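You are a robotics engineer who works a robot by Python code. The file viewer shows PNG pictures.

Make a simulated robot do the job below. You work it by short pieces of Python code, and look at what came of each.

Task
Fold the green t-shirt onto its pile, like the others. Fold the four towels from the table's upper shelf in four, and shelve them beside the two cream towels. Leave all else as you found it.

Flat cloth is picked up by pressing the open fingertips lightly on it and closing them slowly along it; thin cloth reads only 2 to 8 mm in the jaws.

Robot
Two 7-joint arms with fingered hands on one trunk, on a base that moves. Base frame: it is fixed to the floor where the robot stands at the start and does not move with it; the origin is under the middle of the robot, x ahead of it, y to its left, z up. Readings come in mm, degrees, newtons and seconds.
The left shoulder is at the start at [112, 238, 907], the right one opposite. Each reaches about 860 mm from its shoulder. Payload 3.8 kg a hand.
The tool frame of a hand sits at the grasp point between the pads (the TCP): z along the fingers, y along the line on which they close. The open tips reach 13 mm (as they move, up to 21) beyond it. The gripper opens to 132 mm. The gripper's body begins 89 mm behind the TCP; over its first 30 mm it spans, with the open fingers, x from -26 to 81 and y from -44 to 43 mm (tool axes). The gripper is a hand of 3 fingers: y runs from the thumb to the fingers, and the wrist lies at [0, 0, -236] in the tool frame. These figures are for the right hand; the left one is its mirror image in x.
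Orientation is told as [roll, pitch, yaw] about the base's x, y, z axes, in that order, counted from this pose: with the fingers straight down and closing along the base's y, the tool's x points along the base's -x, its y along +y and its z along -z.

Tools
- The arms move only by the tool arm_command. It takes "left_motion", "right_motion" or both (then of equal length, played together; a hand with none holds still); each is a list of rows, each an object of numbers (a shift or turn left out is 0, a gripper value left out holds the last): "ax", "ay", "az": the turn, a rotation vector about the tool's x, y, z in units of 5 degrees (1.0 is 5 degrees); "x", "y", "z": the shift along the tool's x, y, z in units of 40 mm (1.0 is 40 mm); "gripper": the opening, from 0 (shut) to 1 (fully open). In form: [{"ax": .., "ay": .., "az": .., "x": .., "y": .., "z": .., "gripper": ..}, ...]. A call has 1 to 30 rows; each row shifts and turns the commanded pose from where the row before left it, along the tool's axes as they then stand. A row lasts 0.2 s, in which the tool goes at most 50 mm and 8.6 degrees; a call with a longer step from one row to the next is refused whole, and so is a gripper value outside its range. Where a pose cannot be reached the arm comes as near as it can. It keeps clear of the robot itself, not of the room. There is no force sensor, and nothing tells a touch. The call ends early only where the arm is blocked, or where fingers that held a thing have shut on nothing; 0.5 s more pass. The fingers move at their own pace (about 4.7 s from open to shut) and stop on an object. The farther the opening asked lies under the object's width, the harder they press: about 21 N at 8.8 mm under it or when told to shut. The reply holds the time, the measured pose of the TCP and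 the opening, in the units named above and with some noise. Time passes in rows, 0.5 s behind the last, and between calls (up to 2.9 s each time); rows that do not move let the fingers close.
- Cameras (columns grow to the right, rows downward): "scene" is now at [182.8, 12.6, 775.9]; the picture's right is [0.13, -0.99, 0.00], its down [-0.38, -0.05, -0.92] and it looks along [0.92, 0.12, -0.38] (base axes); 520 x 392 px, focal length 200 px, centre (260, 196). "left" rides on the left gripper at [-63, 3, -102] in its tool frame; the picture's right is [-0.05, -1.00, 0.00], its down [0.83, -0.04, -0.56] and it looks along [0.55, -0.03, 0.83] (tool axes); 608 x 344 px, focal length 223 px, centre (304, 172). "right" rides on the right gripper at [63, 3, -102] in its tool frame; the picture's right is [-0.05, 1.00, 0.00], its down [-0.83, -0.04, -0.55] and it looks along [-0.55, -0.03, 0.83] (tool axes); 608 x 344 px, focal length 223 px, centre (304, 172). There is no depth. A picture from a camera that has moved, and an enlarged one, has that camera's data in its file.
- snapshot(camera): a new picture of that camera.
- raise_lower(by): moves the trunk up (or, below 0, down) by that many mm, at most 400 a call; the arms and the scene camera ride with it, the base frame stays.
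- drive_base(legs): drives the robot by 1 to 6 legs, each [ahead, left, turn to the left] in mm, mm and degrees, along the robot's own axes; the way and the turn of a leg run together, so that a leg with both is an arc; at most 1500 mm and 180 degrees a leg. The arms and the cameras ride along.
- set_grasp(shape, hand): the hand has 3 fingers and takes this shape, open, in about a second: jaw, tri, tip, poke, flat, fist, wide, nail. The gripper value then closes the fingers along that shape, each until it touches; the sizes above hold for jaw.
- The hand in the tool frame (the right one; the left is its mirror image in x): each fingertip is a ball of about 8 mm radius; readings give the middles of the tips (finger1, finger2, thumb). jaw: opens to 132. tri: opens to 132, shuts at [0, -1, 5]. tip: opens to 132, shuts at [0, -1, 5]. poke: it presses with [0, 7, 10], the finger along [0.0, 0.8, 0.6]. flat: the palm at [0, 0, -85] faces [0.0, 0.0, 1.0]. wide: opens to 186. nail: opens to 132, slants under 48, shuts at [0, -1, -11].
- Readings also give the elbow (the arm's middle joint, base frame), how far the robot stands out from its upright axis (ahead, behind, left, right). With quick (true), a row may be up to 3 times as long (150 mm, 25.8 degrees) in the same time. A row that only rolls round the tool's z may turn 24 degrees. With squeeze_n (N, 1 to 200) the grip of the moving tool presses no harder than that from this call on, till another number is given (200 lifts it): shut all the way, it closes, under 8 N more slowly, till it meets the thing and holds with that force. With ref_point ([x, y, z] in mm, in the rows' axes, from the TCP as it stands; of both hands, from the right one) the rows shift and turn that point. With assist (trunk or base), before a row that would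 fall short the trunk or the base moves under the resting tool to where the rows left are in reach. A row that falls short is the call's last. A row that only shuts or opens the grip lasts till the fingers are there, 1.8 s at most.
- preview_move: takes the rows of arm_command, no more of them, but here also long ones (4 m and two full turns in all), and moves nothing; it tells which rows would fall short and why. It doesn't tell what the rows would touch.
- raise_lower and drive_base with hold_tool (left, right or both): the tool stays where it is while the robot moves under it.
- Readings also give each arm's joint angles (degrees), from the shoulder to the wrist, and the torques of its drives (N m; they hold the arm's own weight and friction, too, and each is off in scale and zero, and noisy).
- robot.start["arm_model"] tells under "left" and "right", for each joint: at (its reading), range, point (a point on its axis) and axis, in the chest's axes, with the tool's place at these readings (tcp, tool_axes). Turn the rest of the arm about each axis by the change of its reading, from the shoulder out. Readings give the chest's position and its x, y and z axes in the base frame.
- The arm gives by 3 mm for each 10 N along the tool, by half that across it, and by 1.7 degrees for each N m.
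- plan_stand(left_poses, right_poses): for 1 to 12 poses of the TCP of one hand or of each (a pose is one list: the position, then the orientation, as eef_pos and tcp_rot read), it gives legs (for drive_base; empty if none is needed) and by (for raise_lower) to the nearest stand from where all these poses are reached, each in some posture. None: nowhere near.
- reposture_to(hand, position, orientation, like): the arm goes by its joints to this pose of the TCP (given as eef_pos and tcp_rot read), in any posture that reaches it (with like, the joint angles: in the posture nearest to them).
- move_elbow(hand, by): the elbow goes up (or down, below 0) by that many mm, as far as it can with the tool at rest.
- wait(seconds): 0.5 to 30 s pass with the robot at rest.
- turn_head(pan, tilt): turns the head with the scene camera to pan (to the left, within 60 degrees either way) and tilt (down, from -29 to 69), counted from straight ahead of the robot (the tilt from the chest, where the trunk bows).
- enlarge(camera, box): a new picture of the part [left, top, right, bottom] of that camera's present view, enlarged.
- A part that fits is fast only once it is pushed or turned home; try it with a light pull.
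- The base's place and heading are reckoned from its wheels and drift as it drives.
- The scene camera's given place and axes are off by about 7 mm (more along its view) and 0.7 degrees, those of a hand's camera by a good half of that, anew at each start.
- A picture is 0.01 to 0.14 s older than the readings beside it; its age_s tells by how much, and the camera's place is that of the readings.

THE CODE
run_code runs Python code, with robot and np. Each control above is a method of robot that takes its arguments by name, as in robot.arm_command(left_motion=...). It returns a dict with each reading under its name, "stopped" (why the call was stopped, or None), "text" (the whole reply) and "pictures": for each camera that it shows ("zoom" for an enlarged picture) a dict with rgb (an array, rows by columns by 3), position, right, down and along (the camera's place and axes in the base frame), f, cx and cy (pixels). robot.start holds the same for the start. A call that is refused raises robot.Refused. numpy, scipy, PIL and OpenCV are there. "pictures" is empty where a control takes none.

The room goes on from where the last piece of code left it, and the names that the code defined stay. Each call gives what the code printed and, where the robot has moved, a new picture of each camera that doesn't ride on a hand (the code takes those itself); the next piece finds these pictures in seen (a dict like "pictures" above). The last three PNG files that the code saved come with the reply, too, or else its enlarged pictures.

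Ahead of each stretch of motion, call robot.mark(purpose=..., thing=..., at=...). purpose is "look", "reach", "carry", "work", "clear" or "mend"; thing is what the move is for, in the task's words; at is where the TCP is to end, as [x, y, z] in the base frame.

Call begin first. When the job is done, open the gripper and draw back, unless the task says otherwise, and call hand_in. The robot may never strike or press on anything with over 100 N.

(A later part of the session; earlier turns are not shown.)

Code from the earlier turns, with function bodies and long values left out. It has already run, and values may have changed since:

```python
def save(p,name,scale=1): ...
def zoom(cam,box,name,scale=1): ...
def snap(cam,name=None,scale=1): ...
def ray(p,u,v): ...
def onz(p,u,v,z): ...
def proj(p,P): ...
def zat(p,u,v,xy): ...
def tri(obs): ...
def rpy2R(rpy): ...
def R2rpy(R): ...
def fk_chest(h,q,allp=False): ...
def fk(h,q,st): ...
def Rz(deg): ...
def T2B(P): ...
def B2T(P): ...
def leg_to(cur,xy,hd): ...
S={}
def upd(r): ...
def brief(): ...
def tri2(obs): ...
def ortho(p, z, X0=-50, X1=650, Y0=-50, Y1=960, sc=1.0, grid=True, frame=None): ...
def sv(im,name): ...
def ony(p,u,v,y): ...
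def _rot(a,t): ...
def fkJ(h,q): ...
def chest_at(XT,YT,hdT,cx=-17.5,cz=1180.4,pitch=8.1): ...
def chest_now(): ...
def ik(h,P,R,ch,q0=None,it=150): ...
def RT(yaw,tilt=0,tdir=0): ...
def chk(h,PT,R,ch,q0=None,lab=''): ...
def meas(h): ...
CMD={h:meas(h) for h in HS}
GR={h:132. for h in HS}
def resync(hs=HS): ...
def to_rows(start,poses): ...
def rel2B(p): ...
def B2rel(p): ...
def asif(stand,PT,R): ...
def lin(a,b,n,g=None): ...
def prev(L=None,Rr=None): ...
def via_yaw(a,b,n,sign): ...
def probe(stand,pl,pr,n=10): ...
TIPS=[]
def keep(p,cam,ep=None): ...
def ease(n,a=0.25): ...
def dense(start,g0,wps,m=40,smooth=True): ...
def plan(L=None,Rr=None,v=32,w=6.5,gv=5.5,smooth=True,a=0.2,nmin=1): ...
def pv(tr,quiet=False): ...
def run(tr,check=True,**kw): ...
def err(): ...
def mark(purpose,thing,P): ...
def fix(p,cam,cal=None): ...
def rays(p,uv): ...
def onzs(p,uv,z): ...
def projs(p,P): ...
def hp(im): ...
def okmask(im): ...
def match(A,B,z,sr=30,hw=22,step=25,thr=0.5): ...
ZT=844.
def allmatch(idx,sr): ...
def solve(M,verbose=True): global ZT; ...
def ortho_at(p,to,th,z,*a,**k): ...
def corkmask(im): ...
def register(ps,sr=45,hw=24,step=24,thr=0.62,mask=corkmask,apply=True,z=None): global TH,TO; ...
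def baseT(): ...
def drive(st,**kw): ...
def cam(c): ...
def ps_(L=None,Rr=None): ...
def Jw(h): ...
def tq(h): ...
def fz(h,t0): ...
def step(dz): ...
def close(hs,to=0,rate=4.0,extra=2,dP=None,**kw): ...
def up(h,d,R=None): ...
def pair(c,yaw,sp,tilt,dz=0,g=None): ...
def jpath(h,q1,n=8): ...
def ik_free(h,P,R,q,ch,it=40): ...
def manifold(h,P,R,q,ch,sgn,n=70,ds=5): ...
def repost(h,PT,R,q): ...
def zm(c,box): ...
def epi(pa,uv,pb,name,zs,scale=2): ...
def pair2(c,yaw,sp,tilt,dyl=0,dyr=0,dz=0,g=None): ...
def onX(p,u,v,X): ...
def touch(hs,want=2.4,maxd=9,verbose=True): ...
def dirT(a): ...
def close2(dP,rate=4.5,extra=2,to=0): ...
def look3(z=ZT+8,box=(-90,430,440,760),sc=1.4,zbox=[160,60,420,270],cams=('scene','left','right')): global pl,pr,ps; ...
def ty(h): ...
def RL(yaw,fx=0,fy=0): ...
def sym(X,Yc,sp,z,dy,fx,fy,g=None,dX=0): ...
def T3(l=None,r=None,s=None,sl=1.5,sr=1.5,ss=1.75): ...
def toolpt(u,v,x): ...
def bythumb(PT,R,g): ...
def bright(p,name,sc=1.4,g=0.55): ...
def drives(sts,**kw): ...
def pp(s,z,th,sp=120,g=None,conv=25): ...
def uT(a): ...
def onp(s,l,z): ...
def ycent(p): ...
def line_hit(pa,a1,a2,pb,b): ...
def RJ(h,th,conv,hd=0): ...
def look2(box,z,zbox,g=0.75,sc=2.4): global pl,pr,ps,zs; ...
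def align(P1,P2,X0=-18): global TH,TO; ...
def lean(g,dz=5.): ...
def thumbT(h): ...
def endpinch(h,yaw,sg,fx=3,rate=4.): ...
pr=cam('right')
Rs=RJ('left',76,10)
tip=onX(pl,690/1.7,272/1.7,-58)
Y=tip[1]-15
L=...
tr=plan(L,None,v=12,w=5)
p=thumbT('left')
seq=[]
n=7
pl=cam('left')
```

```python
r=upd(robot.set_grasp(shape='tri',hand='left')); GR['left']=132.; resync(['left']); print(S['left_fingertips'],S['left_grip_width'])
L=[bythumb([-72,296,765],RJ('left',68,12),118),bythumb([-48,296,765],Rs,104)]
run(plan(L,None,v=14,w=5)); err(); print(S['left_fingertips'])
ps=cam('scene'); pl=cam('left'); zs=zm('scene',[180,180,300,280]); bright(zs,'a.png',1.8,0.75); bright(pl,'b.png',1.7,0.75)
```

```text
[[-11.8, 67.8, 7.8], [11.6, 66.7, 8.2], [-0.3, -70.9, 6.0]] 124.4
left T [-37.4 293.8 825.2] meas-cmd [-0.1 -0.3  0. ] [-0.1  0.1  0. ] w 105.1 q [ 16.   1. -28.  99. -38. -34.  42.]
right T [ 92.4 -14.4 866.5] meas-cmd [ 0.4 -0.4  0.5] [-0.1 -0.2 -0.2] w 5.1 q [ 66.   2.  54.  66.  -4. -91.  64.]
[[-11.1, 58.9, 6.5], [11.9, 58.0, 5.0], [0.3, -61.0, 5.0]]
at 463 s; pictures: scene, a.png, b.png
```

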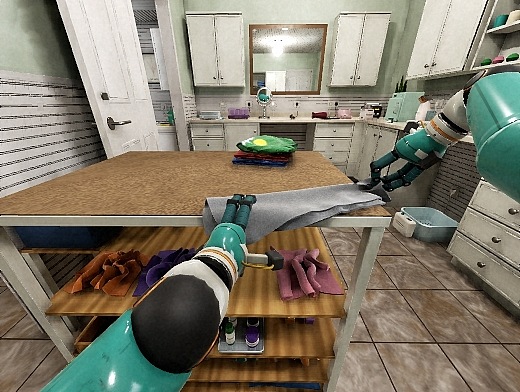

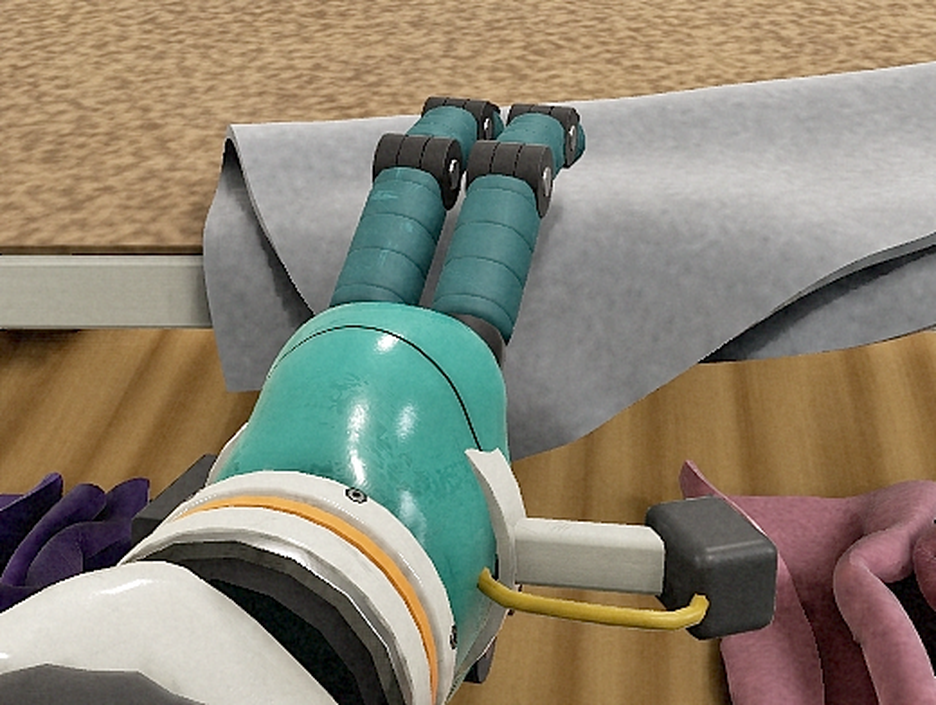

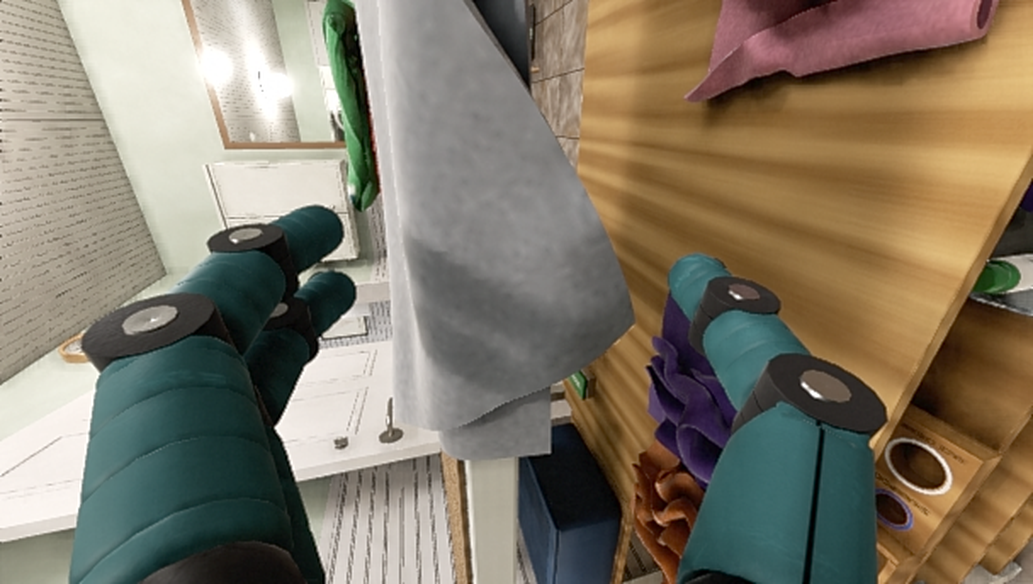

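```python
tip=onX(pl,633/1.7,325/1.7,-58); print(np.round(tip))
Y=tip[1]-12
L=[bythumb([-35,Y,778],Rs,92),bythumb([-33,Y,792],Rs,80),bythumb([-36,Y,806],Rs,66),bythumb([-50,Y,817],RJ('left',72,12),50),bythumb([-59,Y,834],RJ('left',62,15),28)]
tr=plan(L,None,v=12,w=5)
if pv(tr):
    run(tr,check=False)
    pl=cam('left'); bright(pl,'a.png',1.7,0.75)
    close2({'left':-ty('left')*11+np.array([0,0,3.])},rate=4.5); err(); print(S['left_fingertips'])
    bright(zm('left',[250,110,370,240]),'b.png',1.7,0.7)
```

```text
[-58. 306. 795.]
preview 16 rows ok
left T [-56.7 292.7 849.1] meas-cmd [ 0.2 -0.4 -0.4] [-0.2 -0.   0.1] w 0.0 q [ 22.   9. -31. 111. -14. -59.  29.]
right T [ 92.3 -14.3 866.4] meas-cmd [ 0.3 -0.3  0.4] [-0.1 -0.2 -0.2] w 5.1 q [ 66.   2.  54.  66.  -4. -91.  64.]
[[-12.5, 6.3, 7.0], [10.9, 4.1, 7.0], [-0.3, -11.5, 4.9]]
at 469 s; pictures: scene, a.png, b.png
```

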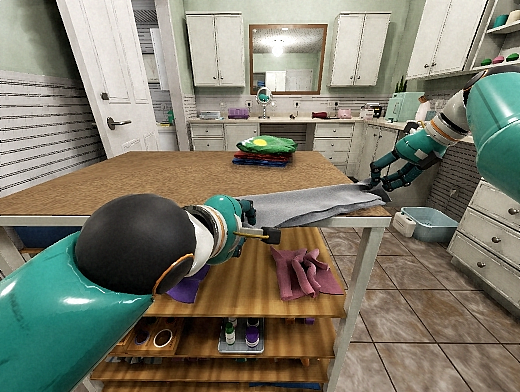

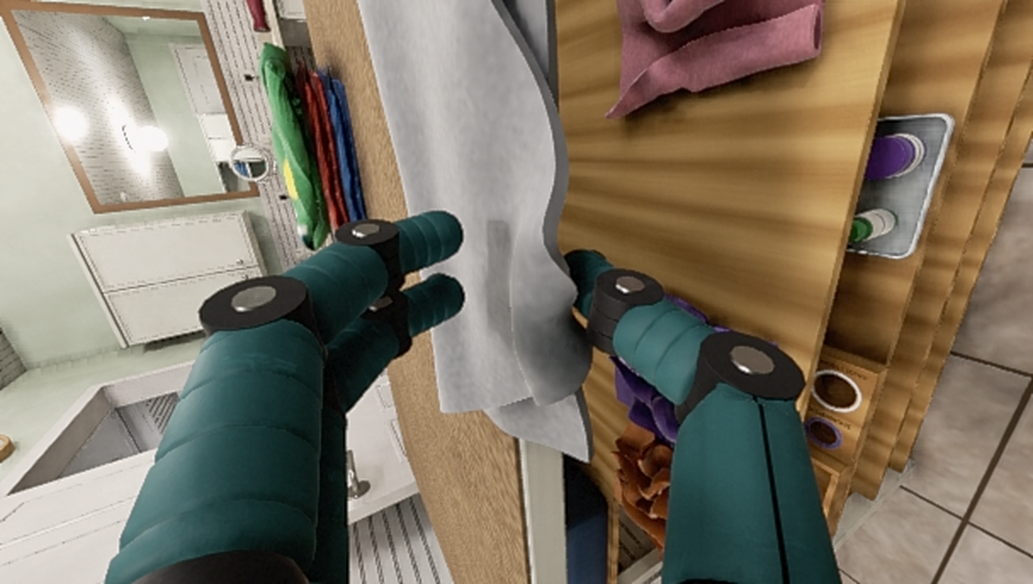

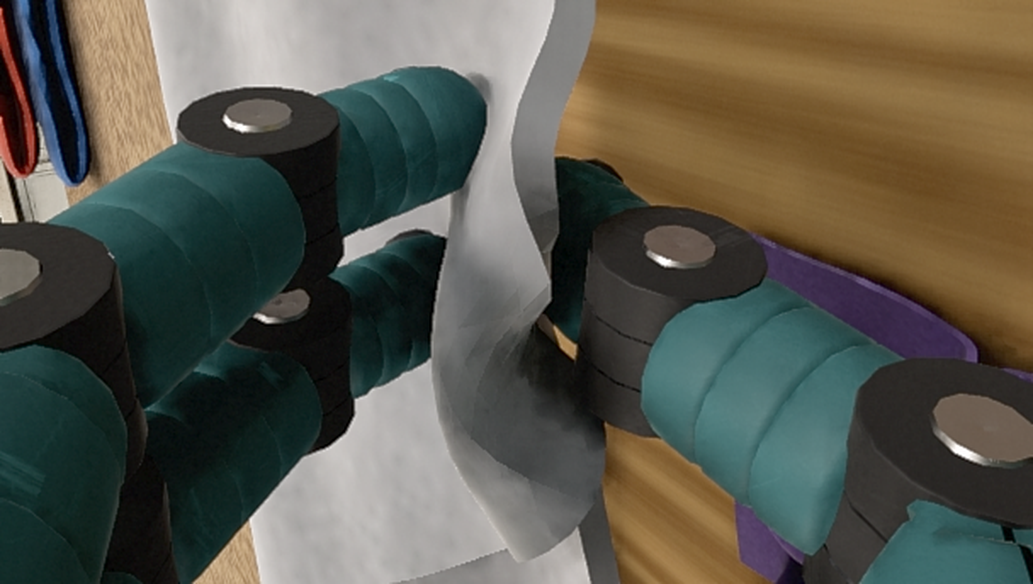

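```python
r=upd(robot.arm_command(left_motion=[{'gripper':13/132}]*2,squeeze_n=3)); print(S['left_grip_width'],S['left_fingertips'])
r=upd(robot.arm_command(left_motion=[{'gripper':0}]*5,squeeze_n=3)); print(S['left_grip_width'],S['left_fingertips'],r['stopped']); print(r['text'][-600:])
GR['left']=0.
bright(zm('left',[250,110,370,240]),'b.png',1.7,0.7)
```

```text
15.3 [[-12.0, 14.9, 4.9], [11.9, 14.7, 5.5], [0.0, -15.8, 3.8]]
0.0 [[-11.5, 8.0, 7.4], [12.2, 7.8, 6.6], [-0.1, -10.9, 6.1]] None
_shape: jaw
right_fingertips: [[11.6, 6.7, 3.4], [-11.9, 8.1, 3.0], [-0.4, -5.3, 1.2]]
right_joint angles: [66.4, 2.5, 53.9, 65.5, -3.7, -90.7, 63.5]
right_joint torques: [16.84, 7.91, -4.36, 7.04, 0.17, 0.55, -0.12]
right_elbow: [585.0, 201.0, 1001.2]
left joints allow a turn about the tool's z of: [330.0, -40.0]
trunk travel left (down, up): [-468.0, 13.0]
robot x, y, heading: [318.3, 463.0, -9.6]
stands out: [700.0, 280.0, 340.0, 420.0]
chest position: [314.7, 465.9, 1173.1]
chest axes: [[0.9695, -0.1623, -0.1836], [0.1651, 0.9863, 0.0], [0.1811, -0.0303, 0.983]]
head pan, tilt: [0.1, 24.9]
at 473 s; pictures: scene, b.png
```

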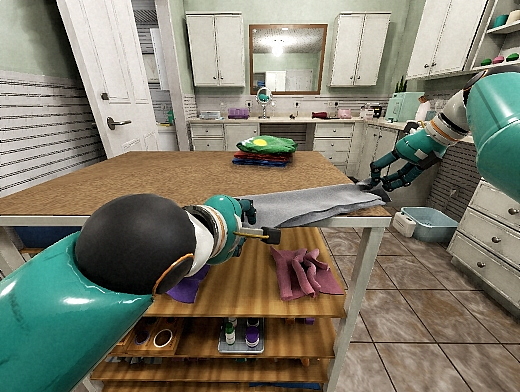

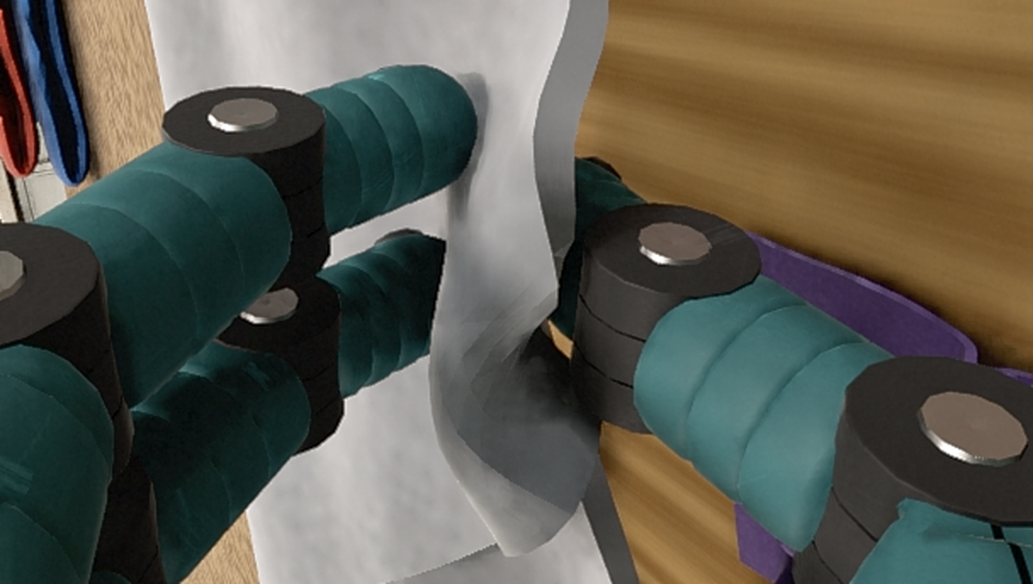

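```python
L=[(T2B([-48,296,880]),RJ('left',60,18),None),(T2B([-20,312,925]),RJ('left',56,24),None)]
tr=plan(L,None,v=10,w=5)
r=run(tr,squeeze_n=200); err(); print(S['left_fingertips'])
ps=cam('scene'); pl=cam('left'); zs=zm('scene',[170,140,420,280]); bright(zs,'a.png',1.8,0.75); bright(pl,'b.png',1.7,0.75)
```

```text
left T [-19.4 312.  925.3] meas-cmd [ 0.6 -0.   0.3] [ 0.  -0.1  0. ] w 0.0 q [ 37.  16. -22. 113.  13. -73.  18.]
right T [ 92.5 -14.3 866.4] meas-cmd [ 0.5 -0.3  0.4] [-0.1 -0.2 -0.2] w 5.1 q [ 66.   2.  54.  66.  -4. -91.  64.]
[[-11.6, 6.8, 6.4], [12.0, 4.5, 5.6], [0.2, -10.6, 5.2]]
at 475 s; pictures: scene, a.png, b.png
```

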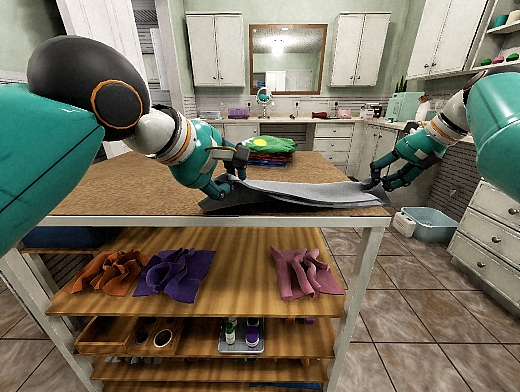

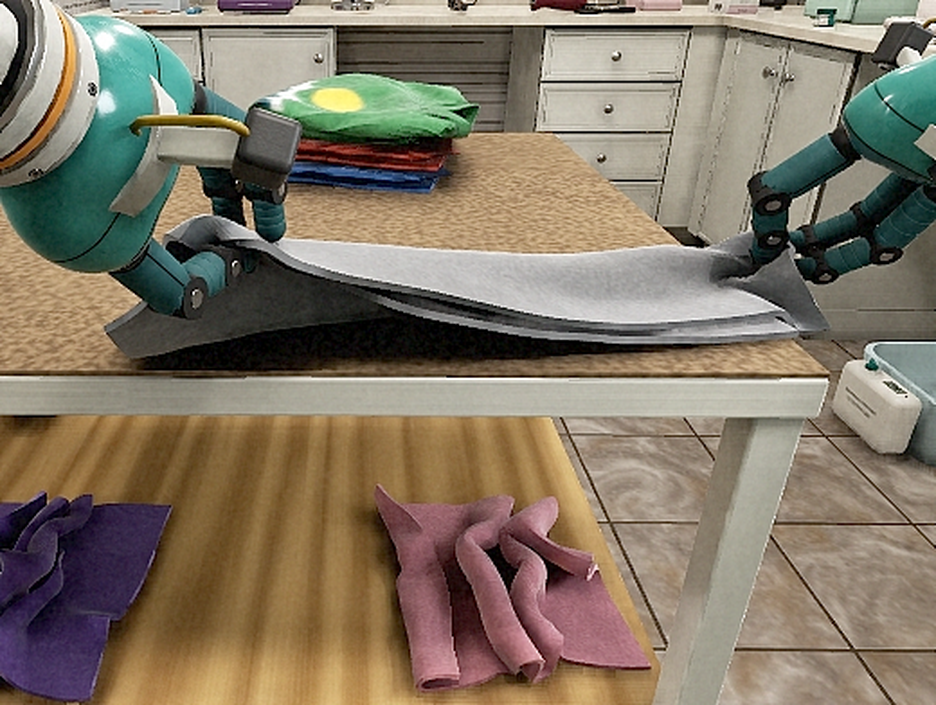

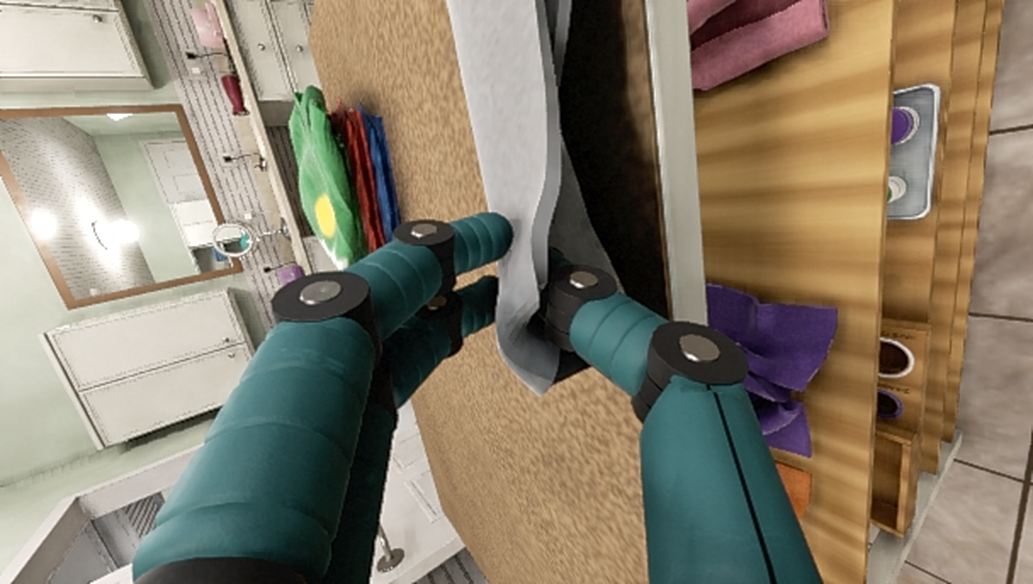

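```python
L=[(T2B([8,316,900]),RJ('left',52,22),None),(T2B([38,312,868]),RJ('left',48,20),None)]
run(plan(L,None,v=10,w=5))
n=6
run({'left':[(CMD['left'][0]+ty('left')*12*(i+1)/n,CMD['left'][1],30*(i+1)/n) for i in range(n)]},check=False)
L=[(T2B([18,322,884]),RJ('left',48,20),32),(T2B([-10,345,915]),RT(-90,38,-20),38),(T2B([20,385,940]),RL(-20,10,-5),44)]
tr=plan(L,None,v=16,w=7)
if pv(tr):
    run(tr,check=False); err()
    look2((-60,220,-80,440),ZT+2,[170,150,420,260],sc=1.2)
```

```text
preview 18 rows ok
left T [ 20.1 385.5 939.7] meas-cmd [ 0.1  0.5 -0.3] [-0.1 -0.2 -0. ] w 42.8 q [  68.    8.    1.   73.   16. -115.   90.]
right T [ 92.3 -14.3 866.5] meas-cmd [ 0.3 -0.3  0.5] [-0.1 -0.2 -0.2] w 5.1 q [ 66.   2.  54.  66.  -4. -91.  64.]
at 483 s; pictures: scene, a.png, b.png, c.png
```

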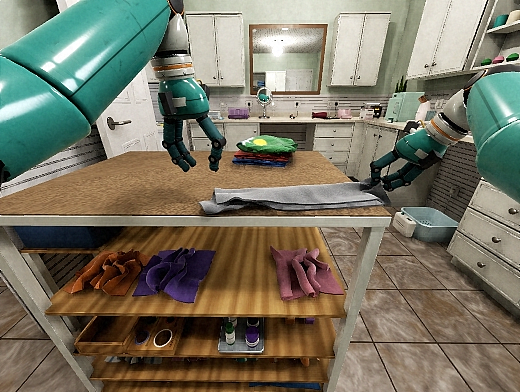

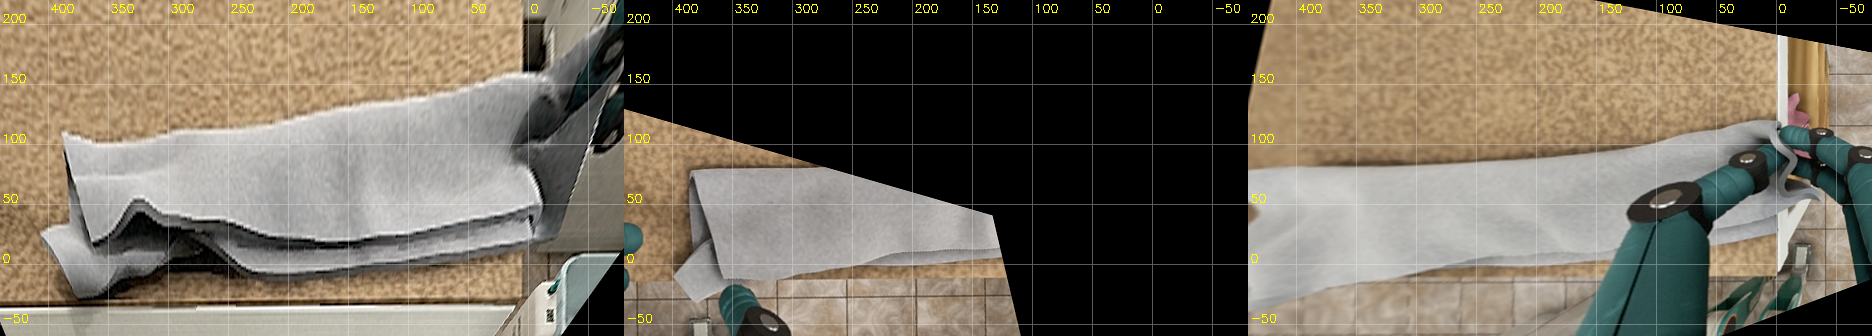

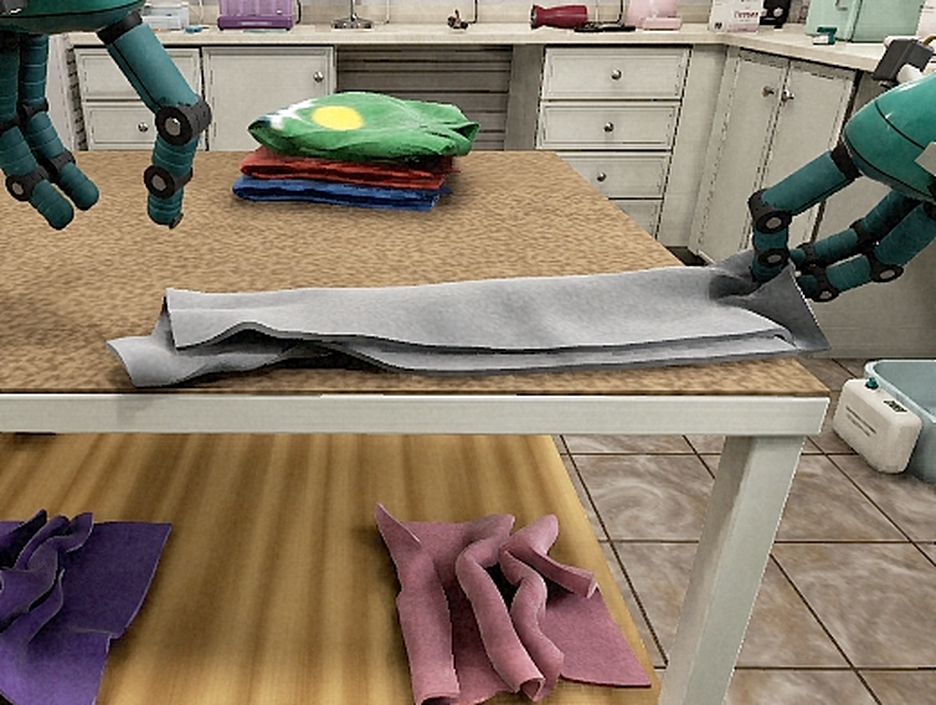

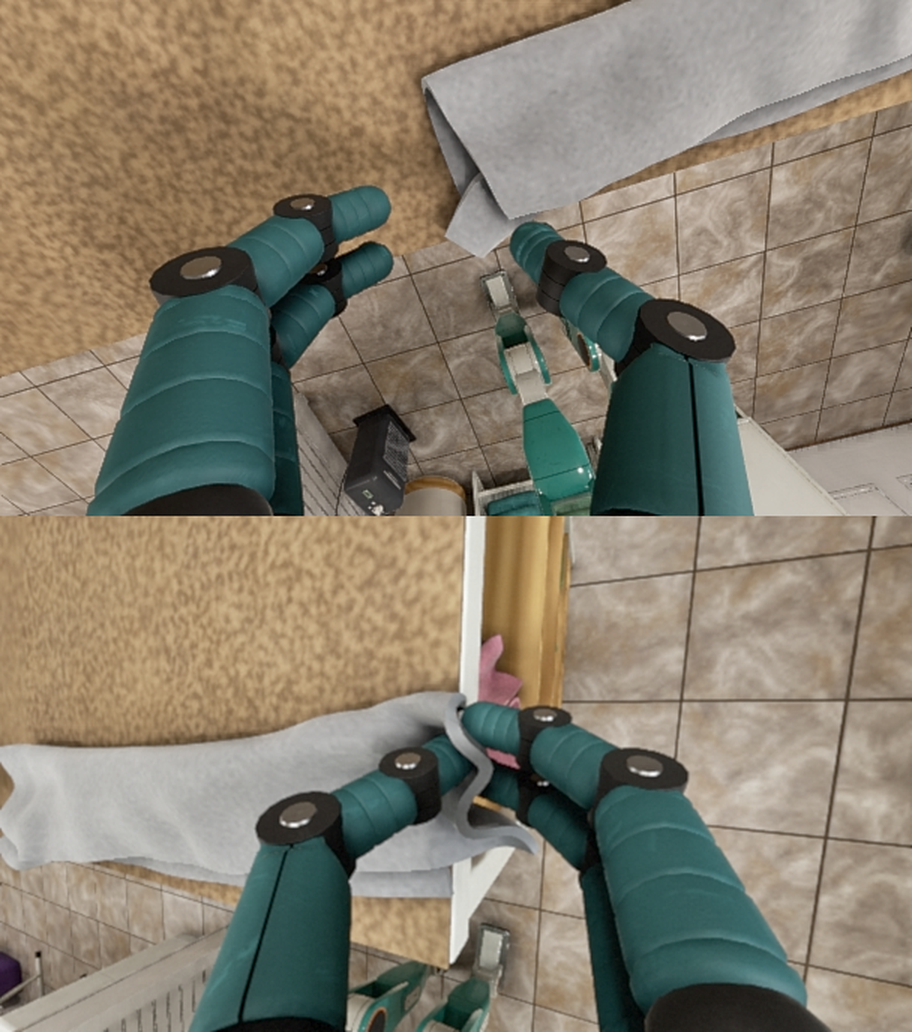

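```python
seen_=set()
for h,w,t in TIPS:
    if w<12:
        key=(h,round(w,1),tuple(np.round(t[2],0)))
        if key in seen_: continue
        seen_.add(key)
        print(h[0],w,'f1',t[0],'f2',t[1],'th',t[2],'gaps %.1f %.1f'%(np.linalg.norm(t[0]-t[2])-16,np.linalg.norm(t[1]-t[2])-16))
print([k for k in robot.start if k not in('pictures','arm_model')])
```

```text
l 1.7 f1 [-11.9   3.4   1.9] f2 [11.5  2.4  2.2] th [ 0.3 -0.6 -0.1] gaps -3.0 -4.2
r 5.1 f1 [11.2  6.8  3.5] f2 [-11.8   7.5   3.7] th [-0.2 -4.8  1.2] gaps 0.4 1.1
l 0.0 f1 [-12.3   1.3   2.4] f2 [12.3  1.5  3.3] th [-0.2  0.   0. ] gaps -3.6 -3.0
r 4.4 f1 [11.7  6.2  3.9] f2 [-11.9   5.7   2.6] th [-0.2 -4.8  1.2] gaps 0.4 -0.2
r 10.2 f1 [11.7  9.5  3.1] f2 [-12.2   8.8   2.8] th [ 0.1 -4.3 -0.2] gaps 2.3 2.2
l 0.0 f1 [-11.7   0.4   3.4] f2 [11.7  3.6  4.1] th [-0.2 -1.3  0.3] gaps -4.0 -2.6
r 7.8 f1 [11.7  9.5  3.1] f2 [-12.2   8.8   2.8] th [-0.1 -4.8 -0.1] gaps 2.8 2.4
r 7.1 f1 [11.9  9.   3.7] f2 [-11.9   9.1   3.5] th [-0.1 -4.8 -0.1] gaps 2.7 2.6
l 3.7 f1 [-11.8   5.6   3.1] f2 [11.5  6.9  2.8] th [ 0.5 -4.3  1.5] gaps -0.1 -0.2
r 6.5 f1 [12.2  8.8  4.1] f2 [-12.4   7.6   2.9] th [ 0.3 -7.   1.8] gaps 3.9 3.4
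l 3.1 f1 [-11.9   3.6   3.3] f2 [12.4  6.7  4.3] th [ 0.5 -4.3  1.5] gaps -1.2 0.4
r 5.8 f1 [12.2  8.8  4.1] f2 [-12.4   7.6   2.9] th [-1.2 -5.4  1.5] gaps 3.7 1.2
r 5.4 f1 [12.2  8.8  4.1] f2 [-12.4   7.6   2.9] th [-1.2 -5.4  1.5] gaps 3.7 1.2
l 1.0 f1 [-12.1   4.1   3.9] f2 [12.4  6.7  4.3] th [ 0.5 -4.3  1.5] gaps -0.7 0.4
l 6.5 f1 [-12.4   7.2   3. ] f2 [12.2  7.2  2.6] th [ 0.3 -5.3 -0.1] gaps 2.1 1.5
r 9.9 f1 [12.2  8.4  3. ] f2 [-12.1  10.7   3. ] th [ 0.2 -6.8  1.1] gaps 3.5 5.5
l 4.4 f1 [-11.7   5.6   3.8] f2 [11.8  6.9  4. ] th [ 0.3 -5.   0.6] gaps 0.3 0.9
r 8.8 f1 [12.2  8.4  3. ] f2 [-12.1   8.7   3. ] th [ 0.  -6.   0.4] gaps 3.1 3.2
l 3.7 f1 [-12.    7.    4.7] f2 [11.8  6.9  4. ] th [ 0.3 -5.   0.6] gaps 1.7 0.9
l 8.5 f1 [-11.9   5.9   2. ] f2 [11.5  6.1  3.3] th [ 0.  -5.8 -0.2] gaps 0.8 0.9
r 9.9 f1 [12.1  8.5  3.1] f2 [-12.1   6.9   3.1] th [ 0.2 -7.9  1.6] gaps 4.3 3.3
l 5.1 f1 [-12.5   5.8   4. ] f2 [11.5  6.1  3.3] th [-0.1 -6.8  1.4] gaps 1.9 1.5
r 8.2 f1 [12.2  6.2  2.8] f2 [-12.4   5.6   2.5] th [ 0.2 -6.9  0.2] gaps 2.0 1.9
r 6.5 f1 [12.1  6.3  3.5] f2 [-12.7   8.2   3.7] th [ 0.6 -3.4  0.6] gaps -0.7 1.9
l 0.0 f1 [-11.8   3.2   6.6] f2 [12.   4.1  4.5] th [-0.1 -4.5  4.7] gaps -1.9 -1.2
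r 4.8 f1 [11.5  6.8  4.4] f2 [-12.5   6.7   3.6] th [ 0.6 -3.4  0.6] gaps -0.6 0.8
r 2.7 f1 [12.   5.3  4.3] f2 [-11.4   6.3   3.8] th [ 0.  -3.8  1.3] gaps -0.6 -0.6
l 6.8 f1 [-12.5   6.5   3.7] f2 [12.2  6.8  2.9] th [-0.2 -6.2  0.9] gaps 1.9 2.1
l 6.5 f1 [-12.5   6.5   3.7] f2 [12.2  6.8  4.4] th [-0.2 -6.2  0.9] gaps 1.9 2.3
r 2.0 f1 [12.   5.3  4.3] f2 [-11.8   6.8   3.9] th [ 0.  -3.8  1.3] gaps -0.6 0.1
l 11.6 f1 [-12.3  13.6   5.2] f2 [12.4 13.9  4.6] th [ -0.1 -14.4   3.8] gaps 14.6 14.9
l 8.5 f1 [-12.3  11.2   4.6] f2 [11.9 10.6  5.4] th [ -0.6 -13.3   4.1] gaps 11.2 11.0
l 8.8 f1 [-12.8  12.1   4.9] f2 [12.3 11.   4.8] th [ -0.6 -13.3   4.1] gaps 12.2 11.5
l 7.1 f1 [-11.2   6.3   2.5] f2 [12.4  7.   3. ] th [ 0.4 -4.3 -0.8] gaps 0.1 0.9
r 5.4 f1 [11.1 -0.3  0.2] f2 [-12.1   9.6   4.2] th [ 0.  -3.7  0.7] gaps -4.4 2.3
l 2.0 f1 [-11.9   4.4   4.3] f2 [12.4  6.6  4.4] th [ 0.3 -4.6  1.4] gaps -0.6 0.8
r 2.4 f1 [11.1 -0.3  0.2] f2 [-12.4   8.3   5.8] th [ 0.  -3.7  0.7] gaps -4.4 2.0
l 1.7 f1 [-11.9   4.4   4.3] f2 [12.4  6.6  4.4] th [ 0.3 -4.6  1.4] gaps -0.6 0.8
r 2.4 f1 [11.1 -0.3  0.2] f2 [-12.4   8.3   5.8] th [-0.6 -3.5  0.5] gaps -3.9 1.5
l 10.2 f1 [-12.7  10.6   4. ] f2 [13.1  9.8  3.7] th [-0.1 -8.3  1.4] gaps 6.9 6.5
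r 8.8 f1 [12.   9.5  4.3] f2 [-12.7  10.9   4.1] th [-0.2 -8.3  1.5] gaps 5.8 7.1
l 9.2 f1 [-12.7  10.6   4. ] f2 [13.1  9.8  3.7] th [-0.3 -7.7  2.2] gaps 6.2 6.1
r 8.5 f1 [12.   9.5  4.3] f2 [-12.1   8.8   4.7] th [-0.2 -8.3  1.5] gaps 5.8 5.1
l 8.8 f1 [-12.7  10.6   4. ] f2 [13.1  9.8  3.7] th [-0.3 -7.7  2.2] gaps 6.2 6.1
r 8.2 f1 [12.   9.   3.7] f2 [-12.1   8.8   4.7] th [-0.2 -8.3  1.5] gaps 5.3 5.1
l 8.2 f1 [-11.6   9.4   3.4] f2 [12.3  8.8  4.1] th [-0.3 -7.7  2.2] gaps 4.5 4.8
r 7.8 f1 [12.9  7.6  3. ] f2 [-12.8   8.    3.4] th [-0.2 -6.8  2.6] gaps 3.5 3.5
l 7.8 f1 [-11.6   9.4   3.4] f2 [12.3  8.8  4.1] th [-0.3 -7.7  2.2] gaps 4.5 4.8
l 9.2 f1 [-12.9   7.7   4.4] f2 [11.5 10.2  3.3] th [ 0.3 -6.8  1.3] gaps 3.9 4.5
l 8.5 f1 [-12.2   8.3   3.1] f2 [11.5 10.2  3.3] th [ 0.3 -6.8  1.3] gaps 3.7 4.5
l 6.8 f1 [-13.2   7.7   2.9] f2 [11.1  8.4  3.3] th [-0.2 -5.2  0.7] gaps 2.4 1.9
r 5.1 f1 [12.1  3.2  2.3] f2 [-12.7  11.2   4.3] th [-0.3 -3.6 -0.3] gaps -1.6 3.8
l 6.5 f1 [-13.2   7.7   2.9] f2 [11.1  8.4  3.3] th [-0.2 -5.2  0.7] gaps 2.4 1.9
r 2.4 f1 [11.9  2.1  1.4] f2 [-12.1   9.4   5.1] th [-0.5 -3.   1. ] gaps -2.6 1.5
r 5.8 f1 [12.   8.4  3.4] f2 [-11.9   9.    3.7] th [-0.4 -5.3  1.2] gaps 2.6 2.5
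r 5.4 f1 [12.4  7.1  4.2] f2 [-11.9   8.1   3. ] th [-0.4 -5.3  1.2] gaps 2.1 1.7
l 0.0 f1 [-12.    5.8   6.9] f2 [12.3  7.2  6.9] th [  0.6 -12.4   6.1] gaps 6.2 6.8
l 0.0 f1 [-12.    5.8   6.9] f2 [12.6  5.5  5.9] th [ 0.4 -9.1  3.9] gaps 3.6 3.1
l 0.0 f1 [-12.2   5.4   7.3] f2 [12.2  5.3  5.7] th [ -0.5 -11.8   4.7] gaps 5.0 5.3
l 0.0 f1 [-11.6   6.8   6.4] f2 [12.   4.5  5.6] th [  0.2 -10.6   5.2] gaps 5.1 3.2
['stopped', 'text', 't', 'left_eef_pos', 'left_tcp_rot', 'left_grip_width', 'left_shape', 'left_fingertips', 'left_joint angles', 'left_joint torques', 'left_elbow', 'right_eef_pos', 'right_tcp_rot', 'right_grip_width', 'right_shape', 'right_fingertips', 'right_joint angles', 'right_joint torques', 'right_elbow', 'trunk travel left (down, up)', 'robot x, y, heading', 'stands out', 'chest position', 'chest axes', 'head pan, tilt']
at 483 s; pictures: none, as the robot has not moved
```

```python
zs=zm('scene',[190,175,280,225]); zl=zm('left',[270,30,450,190])
bright(zs,'a.png',1.8,0.7); bright(zl,'b.png',1.6,0.8)
zs2=zm('scene',[345,165,425,220]); bright(zs2,'c.png',1.8,0.7)
```

```text
at 483 s; pictures: a.png, b.png, c.png
```

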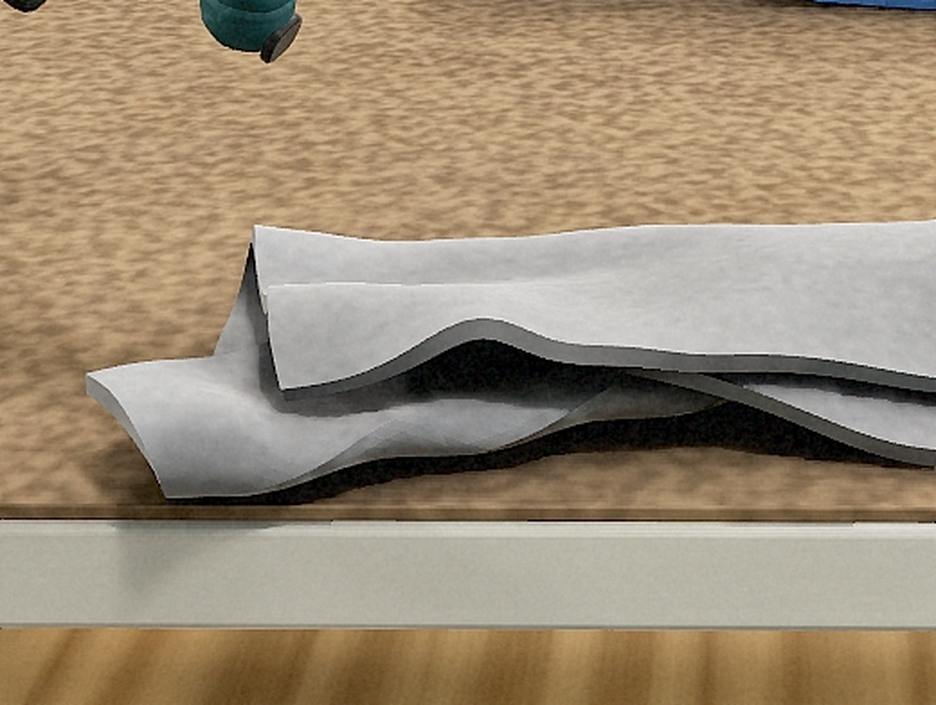

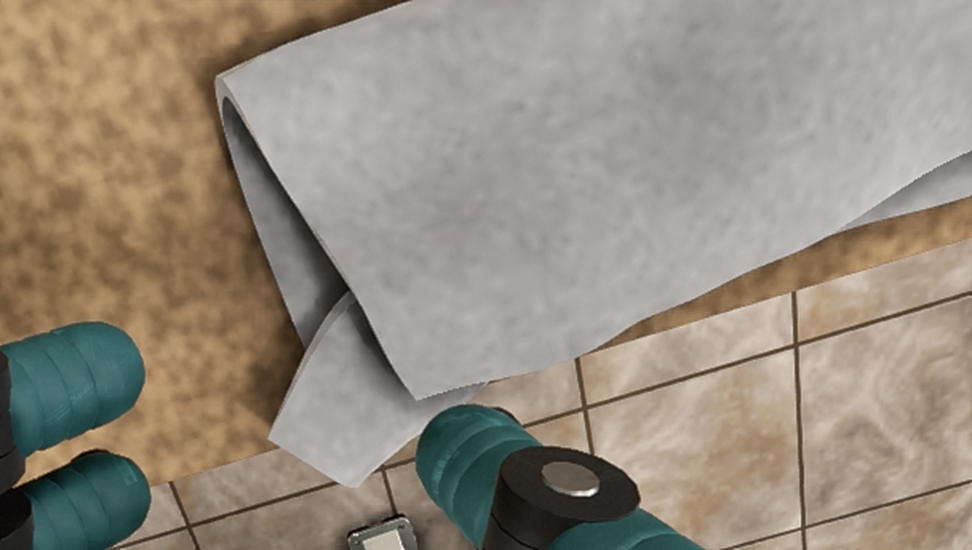

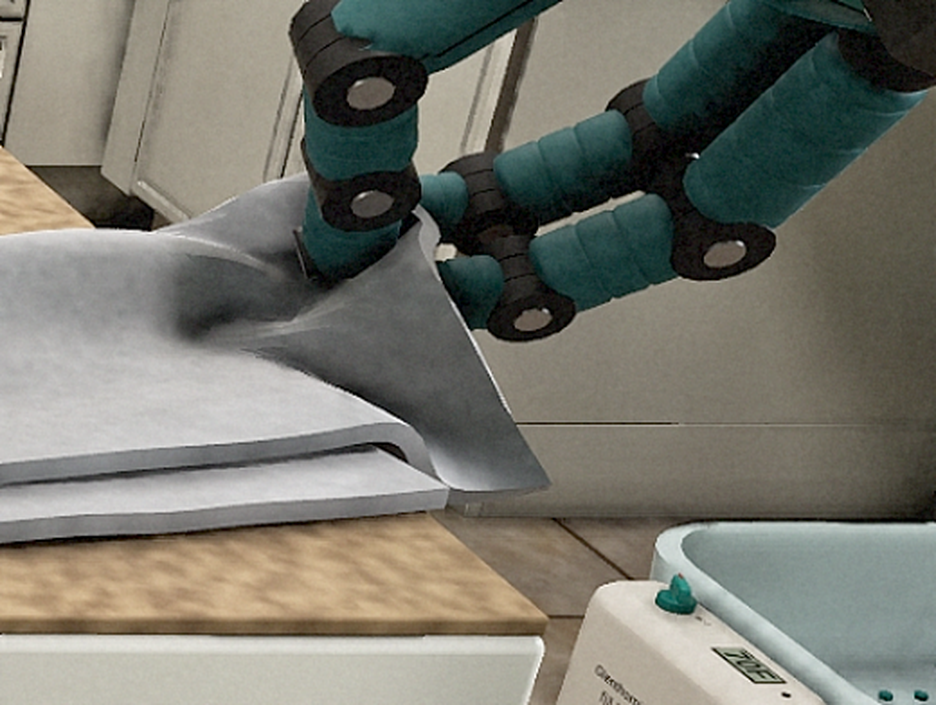

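```python
n=6
run({'right':[(CMD['right'][0]+ty('right')*12*(i+1)/n,CMD['right'][1],28*(i+1)/n) for i in range(n)]},check=False)
RRs=RT(-35,62,55)
Rr=[(T2B([85,-35,905]),RT(-172,34,36),32),(T2B([45,-75,905]),RT(-110,48,46),38),bythumb([22,-75,830],RRs,46)]
L=[(T2B([5,378,935]),RT(-40,24,-16),42),(T2B([-30,355,915]),RT(-75,44,-14),40),bythumb([-52,338,866],RJ('left',58,12),36)]
tr=plan(L,Rr,v=18,w=8)
if pv(tr):
    run(tr,check=False); err()
    look2((-60,220,-80,440),ZT+2,[170,150,440,270],sc=1.2)
```

```text
preview 23 rows ok
left T [-41.3 335.7 890.6] meas-cmd [ 0.1  0.  -0.4] [-0.2  0.2  0.2] w 36.7 q [ 36.  27. -37. 117.  -1. -73.  45.]
right T [ 29.  -66.7 860.8] meas-cmd [ 0.4 -1.1  0.7] [ 0.  -0.3  0. ] w 42.8 q [ 47.  20.  43.  61.  54. -94. -80.]
at 490 s; pictures: scene, a.png, b.png, c.png
```

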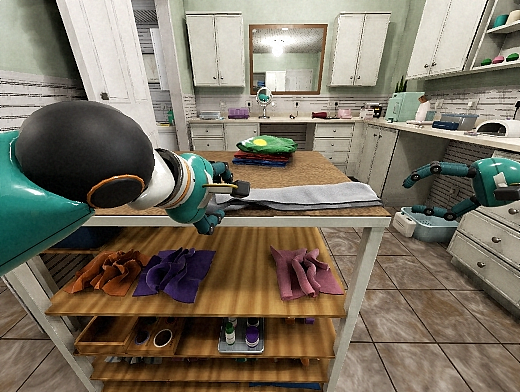

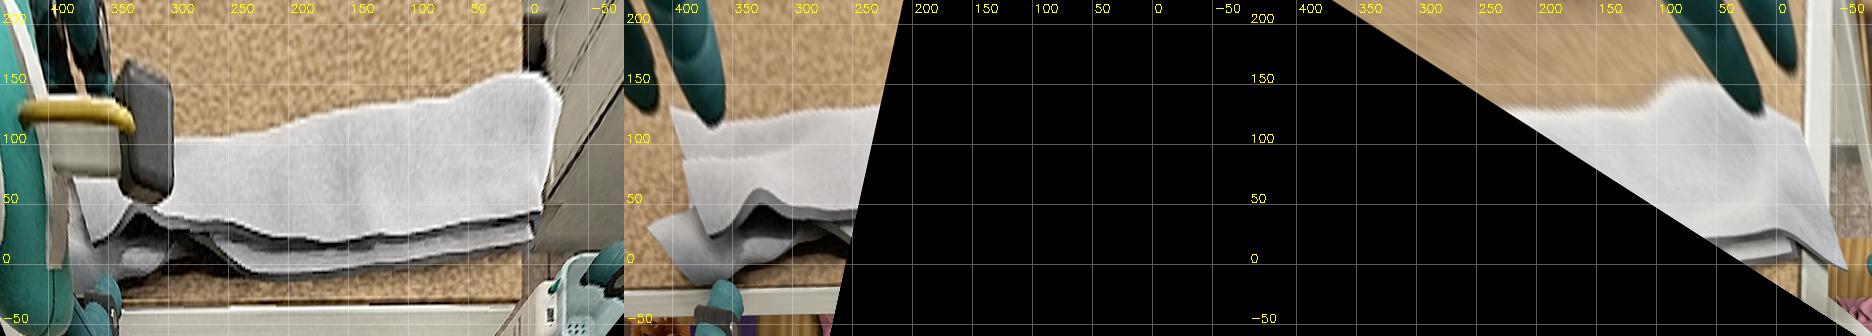

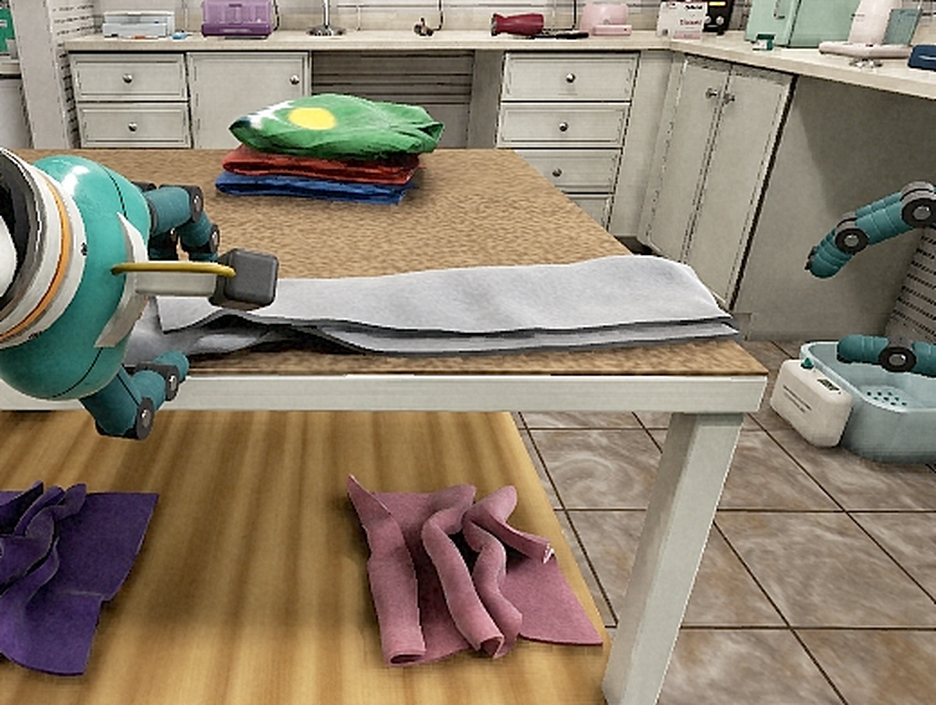

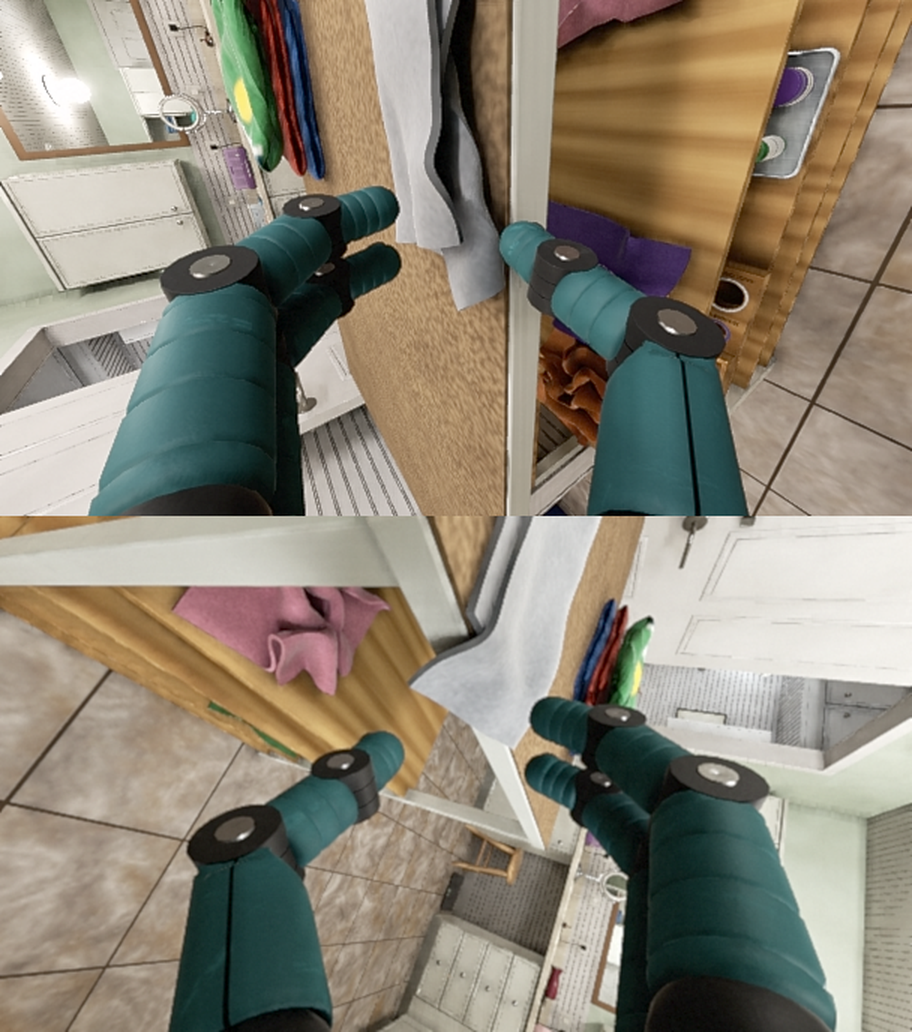

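```python
f=lambda p,u,v,z: np.round(B2T(onz(p,u/1.5,v/1.5,z)))
print('R side edge',f(pr,466,99,840),f(pr,438,40,840),f(pr,520,260,840))
print('R lower corner',f(pr,468,104,846),' top near edge',f(pr,497,100,852))
for X in (40,48,56): print('tip',np.round(onX(pr,411/1.5,168/1.5,X)))
print('R short edge far',f(pr,470,198,835),f(pr,512,233,846))
zs=zm('scene',[205,175,280,225]); zl=zm('left',[240,80,360,220])
print('L corner',tri2([(pl,459/1.5,246/1.5),(ps,150*0+215.5,203.8)]))
bright(zs,'a.png',1.8,0.7); bright(zl,'b.png',1.6,0.8)
```

```text
R side edge [ 17.  -8. 840.] [-12. -12. 840.] [179. -13. 840.]
R lower corner [ 11. -16. 846.]  top near edge [ 20.  -5. 852.]
tip [ 40. -29. 810.]
tip [ 48. -24. 803.]
tip [ 56. -19. 797.]
R short edge far [ 63. -28. 835.] [116. -19. 846.]
L corner (array([ 19.33, 368.05, 849.17]), [array([ 2.2, -1.2]), array([-0.4, -0.9])])
at 490 s; pictures: a.png, b.png
```

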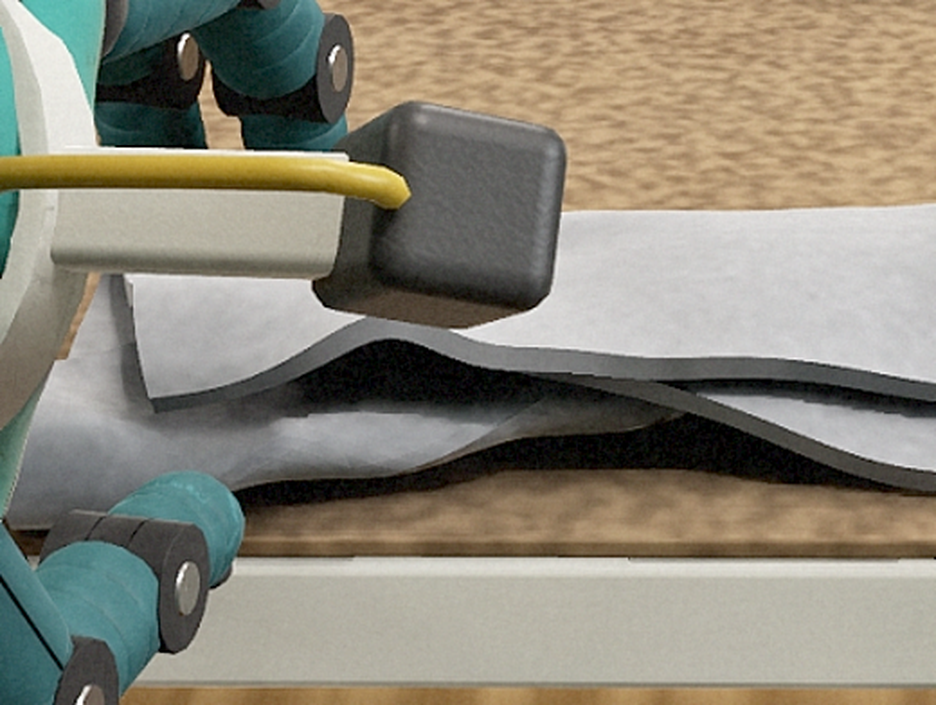

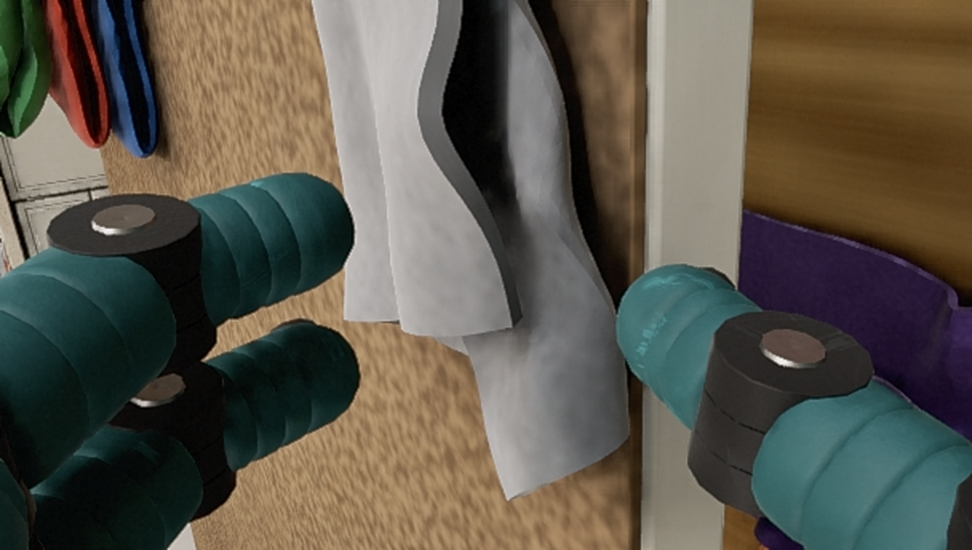

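```python
print('corner',tri2([(zs,152/1.8,400/1.8),(zl,512/1.6,327/1.6)]))
print('arch',tri2([(zs,385/1.8,320/1.8),(zl,420/1.6,110/1.6)]))
print('lower fold',tri2([(zs,380/1.8,472/1.8),(zl,572/1.6,170/1.6)]))
print('table edge',line_hit(zs,(10,558/1.8),(500,558/1.8),zl,(647/1.6,150/1.6)))
RRs=RT(-28,62,62)
Rr=[bythumb([38,-50,803],RRs,58),bythumb([52,-16,803],RRs,58),bythumb([53,-12,818],RRs,46)]
tr=plan(None,Rr,v=12,w=5)
if pv(tr):
    run(tr,check=False); err()
    pr=cam('right'); bright(pr,'b.png',1.7,0.75); bright(zm('scene',[345,170,440,235]),'a.png',1.8,0.75)
```

```text
corner (array([  7.26, 361.45, 855.77]), [array([-3.4, -7.6]), array([ 6.8, -3.7])])
arch (array([178.02, 344.22, 788.78]), [array([-1.4, -1. ]), array([ 0.6, -1.1])])
lower fold (array([-10.44, 323.51, 852.4 ]), [array([-14.2, -10. ]), array([ 10.1, -16.2])])
table edge [ 12.4 332.5 818.9]
preview 10 rows ok
left T [-41.2 335.8 890.9] meas-cmd [ 0.2  0.  -0.1] [-0.3  0.2  0.2] w 36.7 q [ 36.  26. -37. 117.  -1. -73.  45.]
right T [ 58.9  -2.7 848.6] meas-cmd [ 0.5 -0.8  0.5] [-0.1  0.1  0. ] w 44.5 q [ 54.  20.  38.  48.  53. -90. -86.]
at 493 s; pictures: scene, b.png, a.png
```

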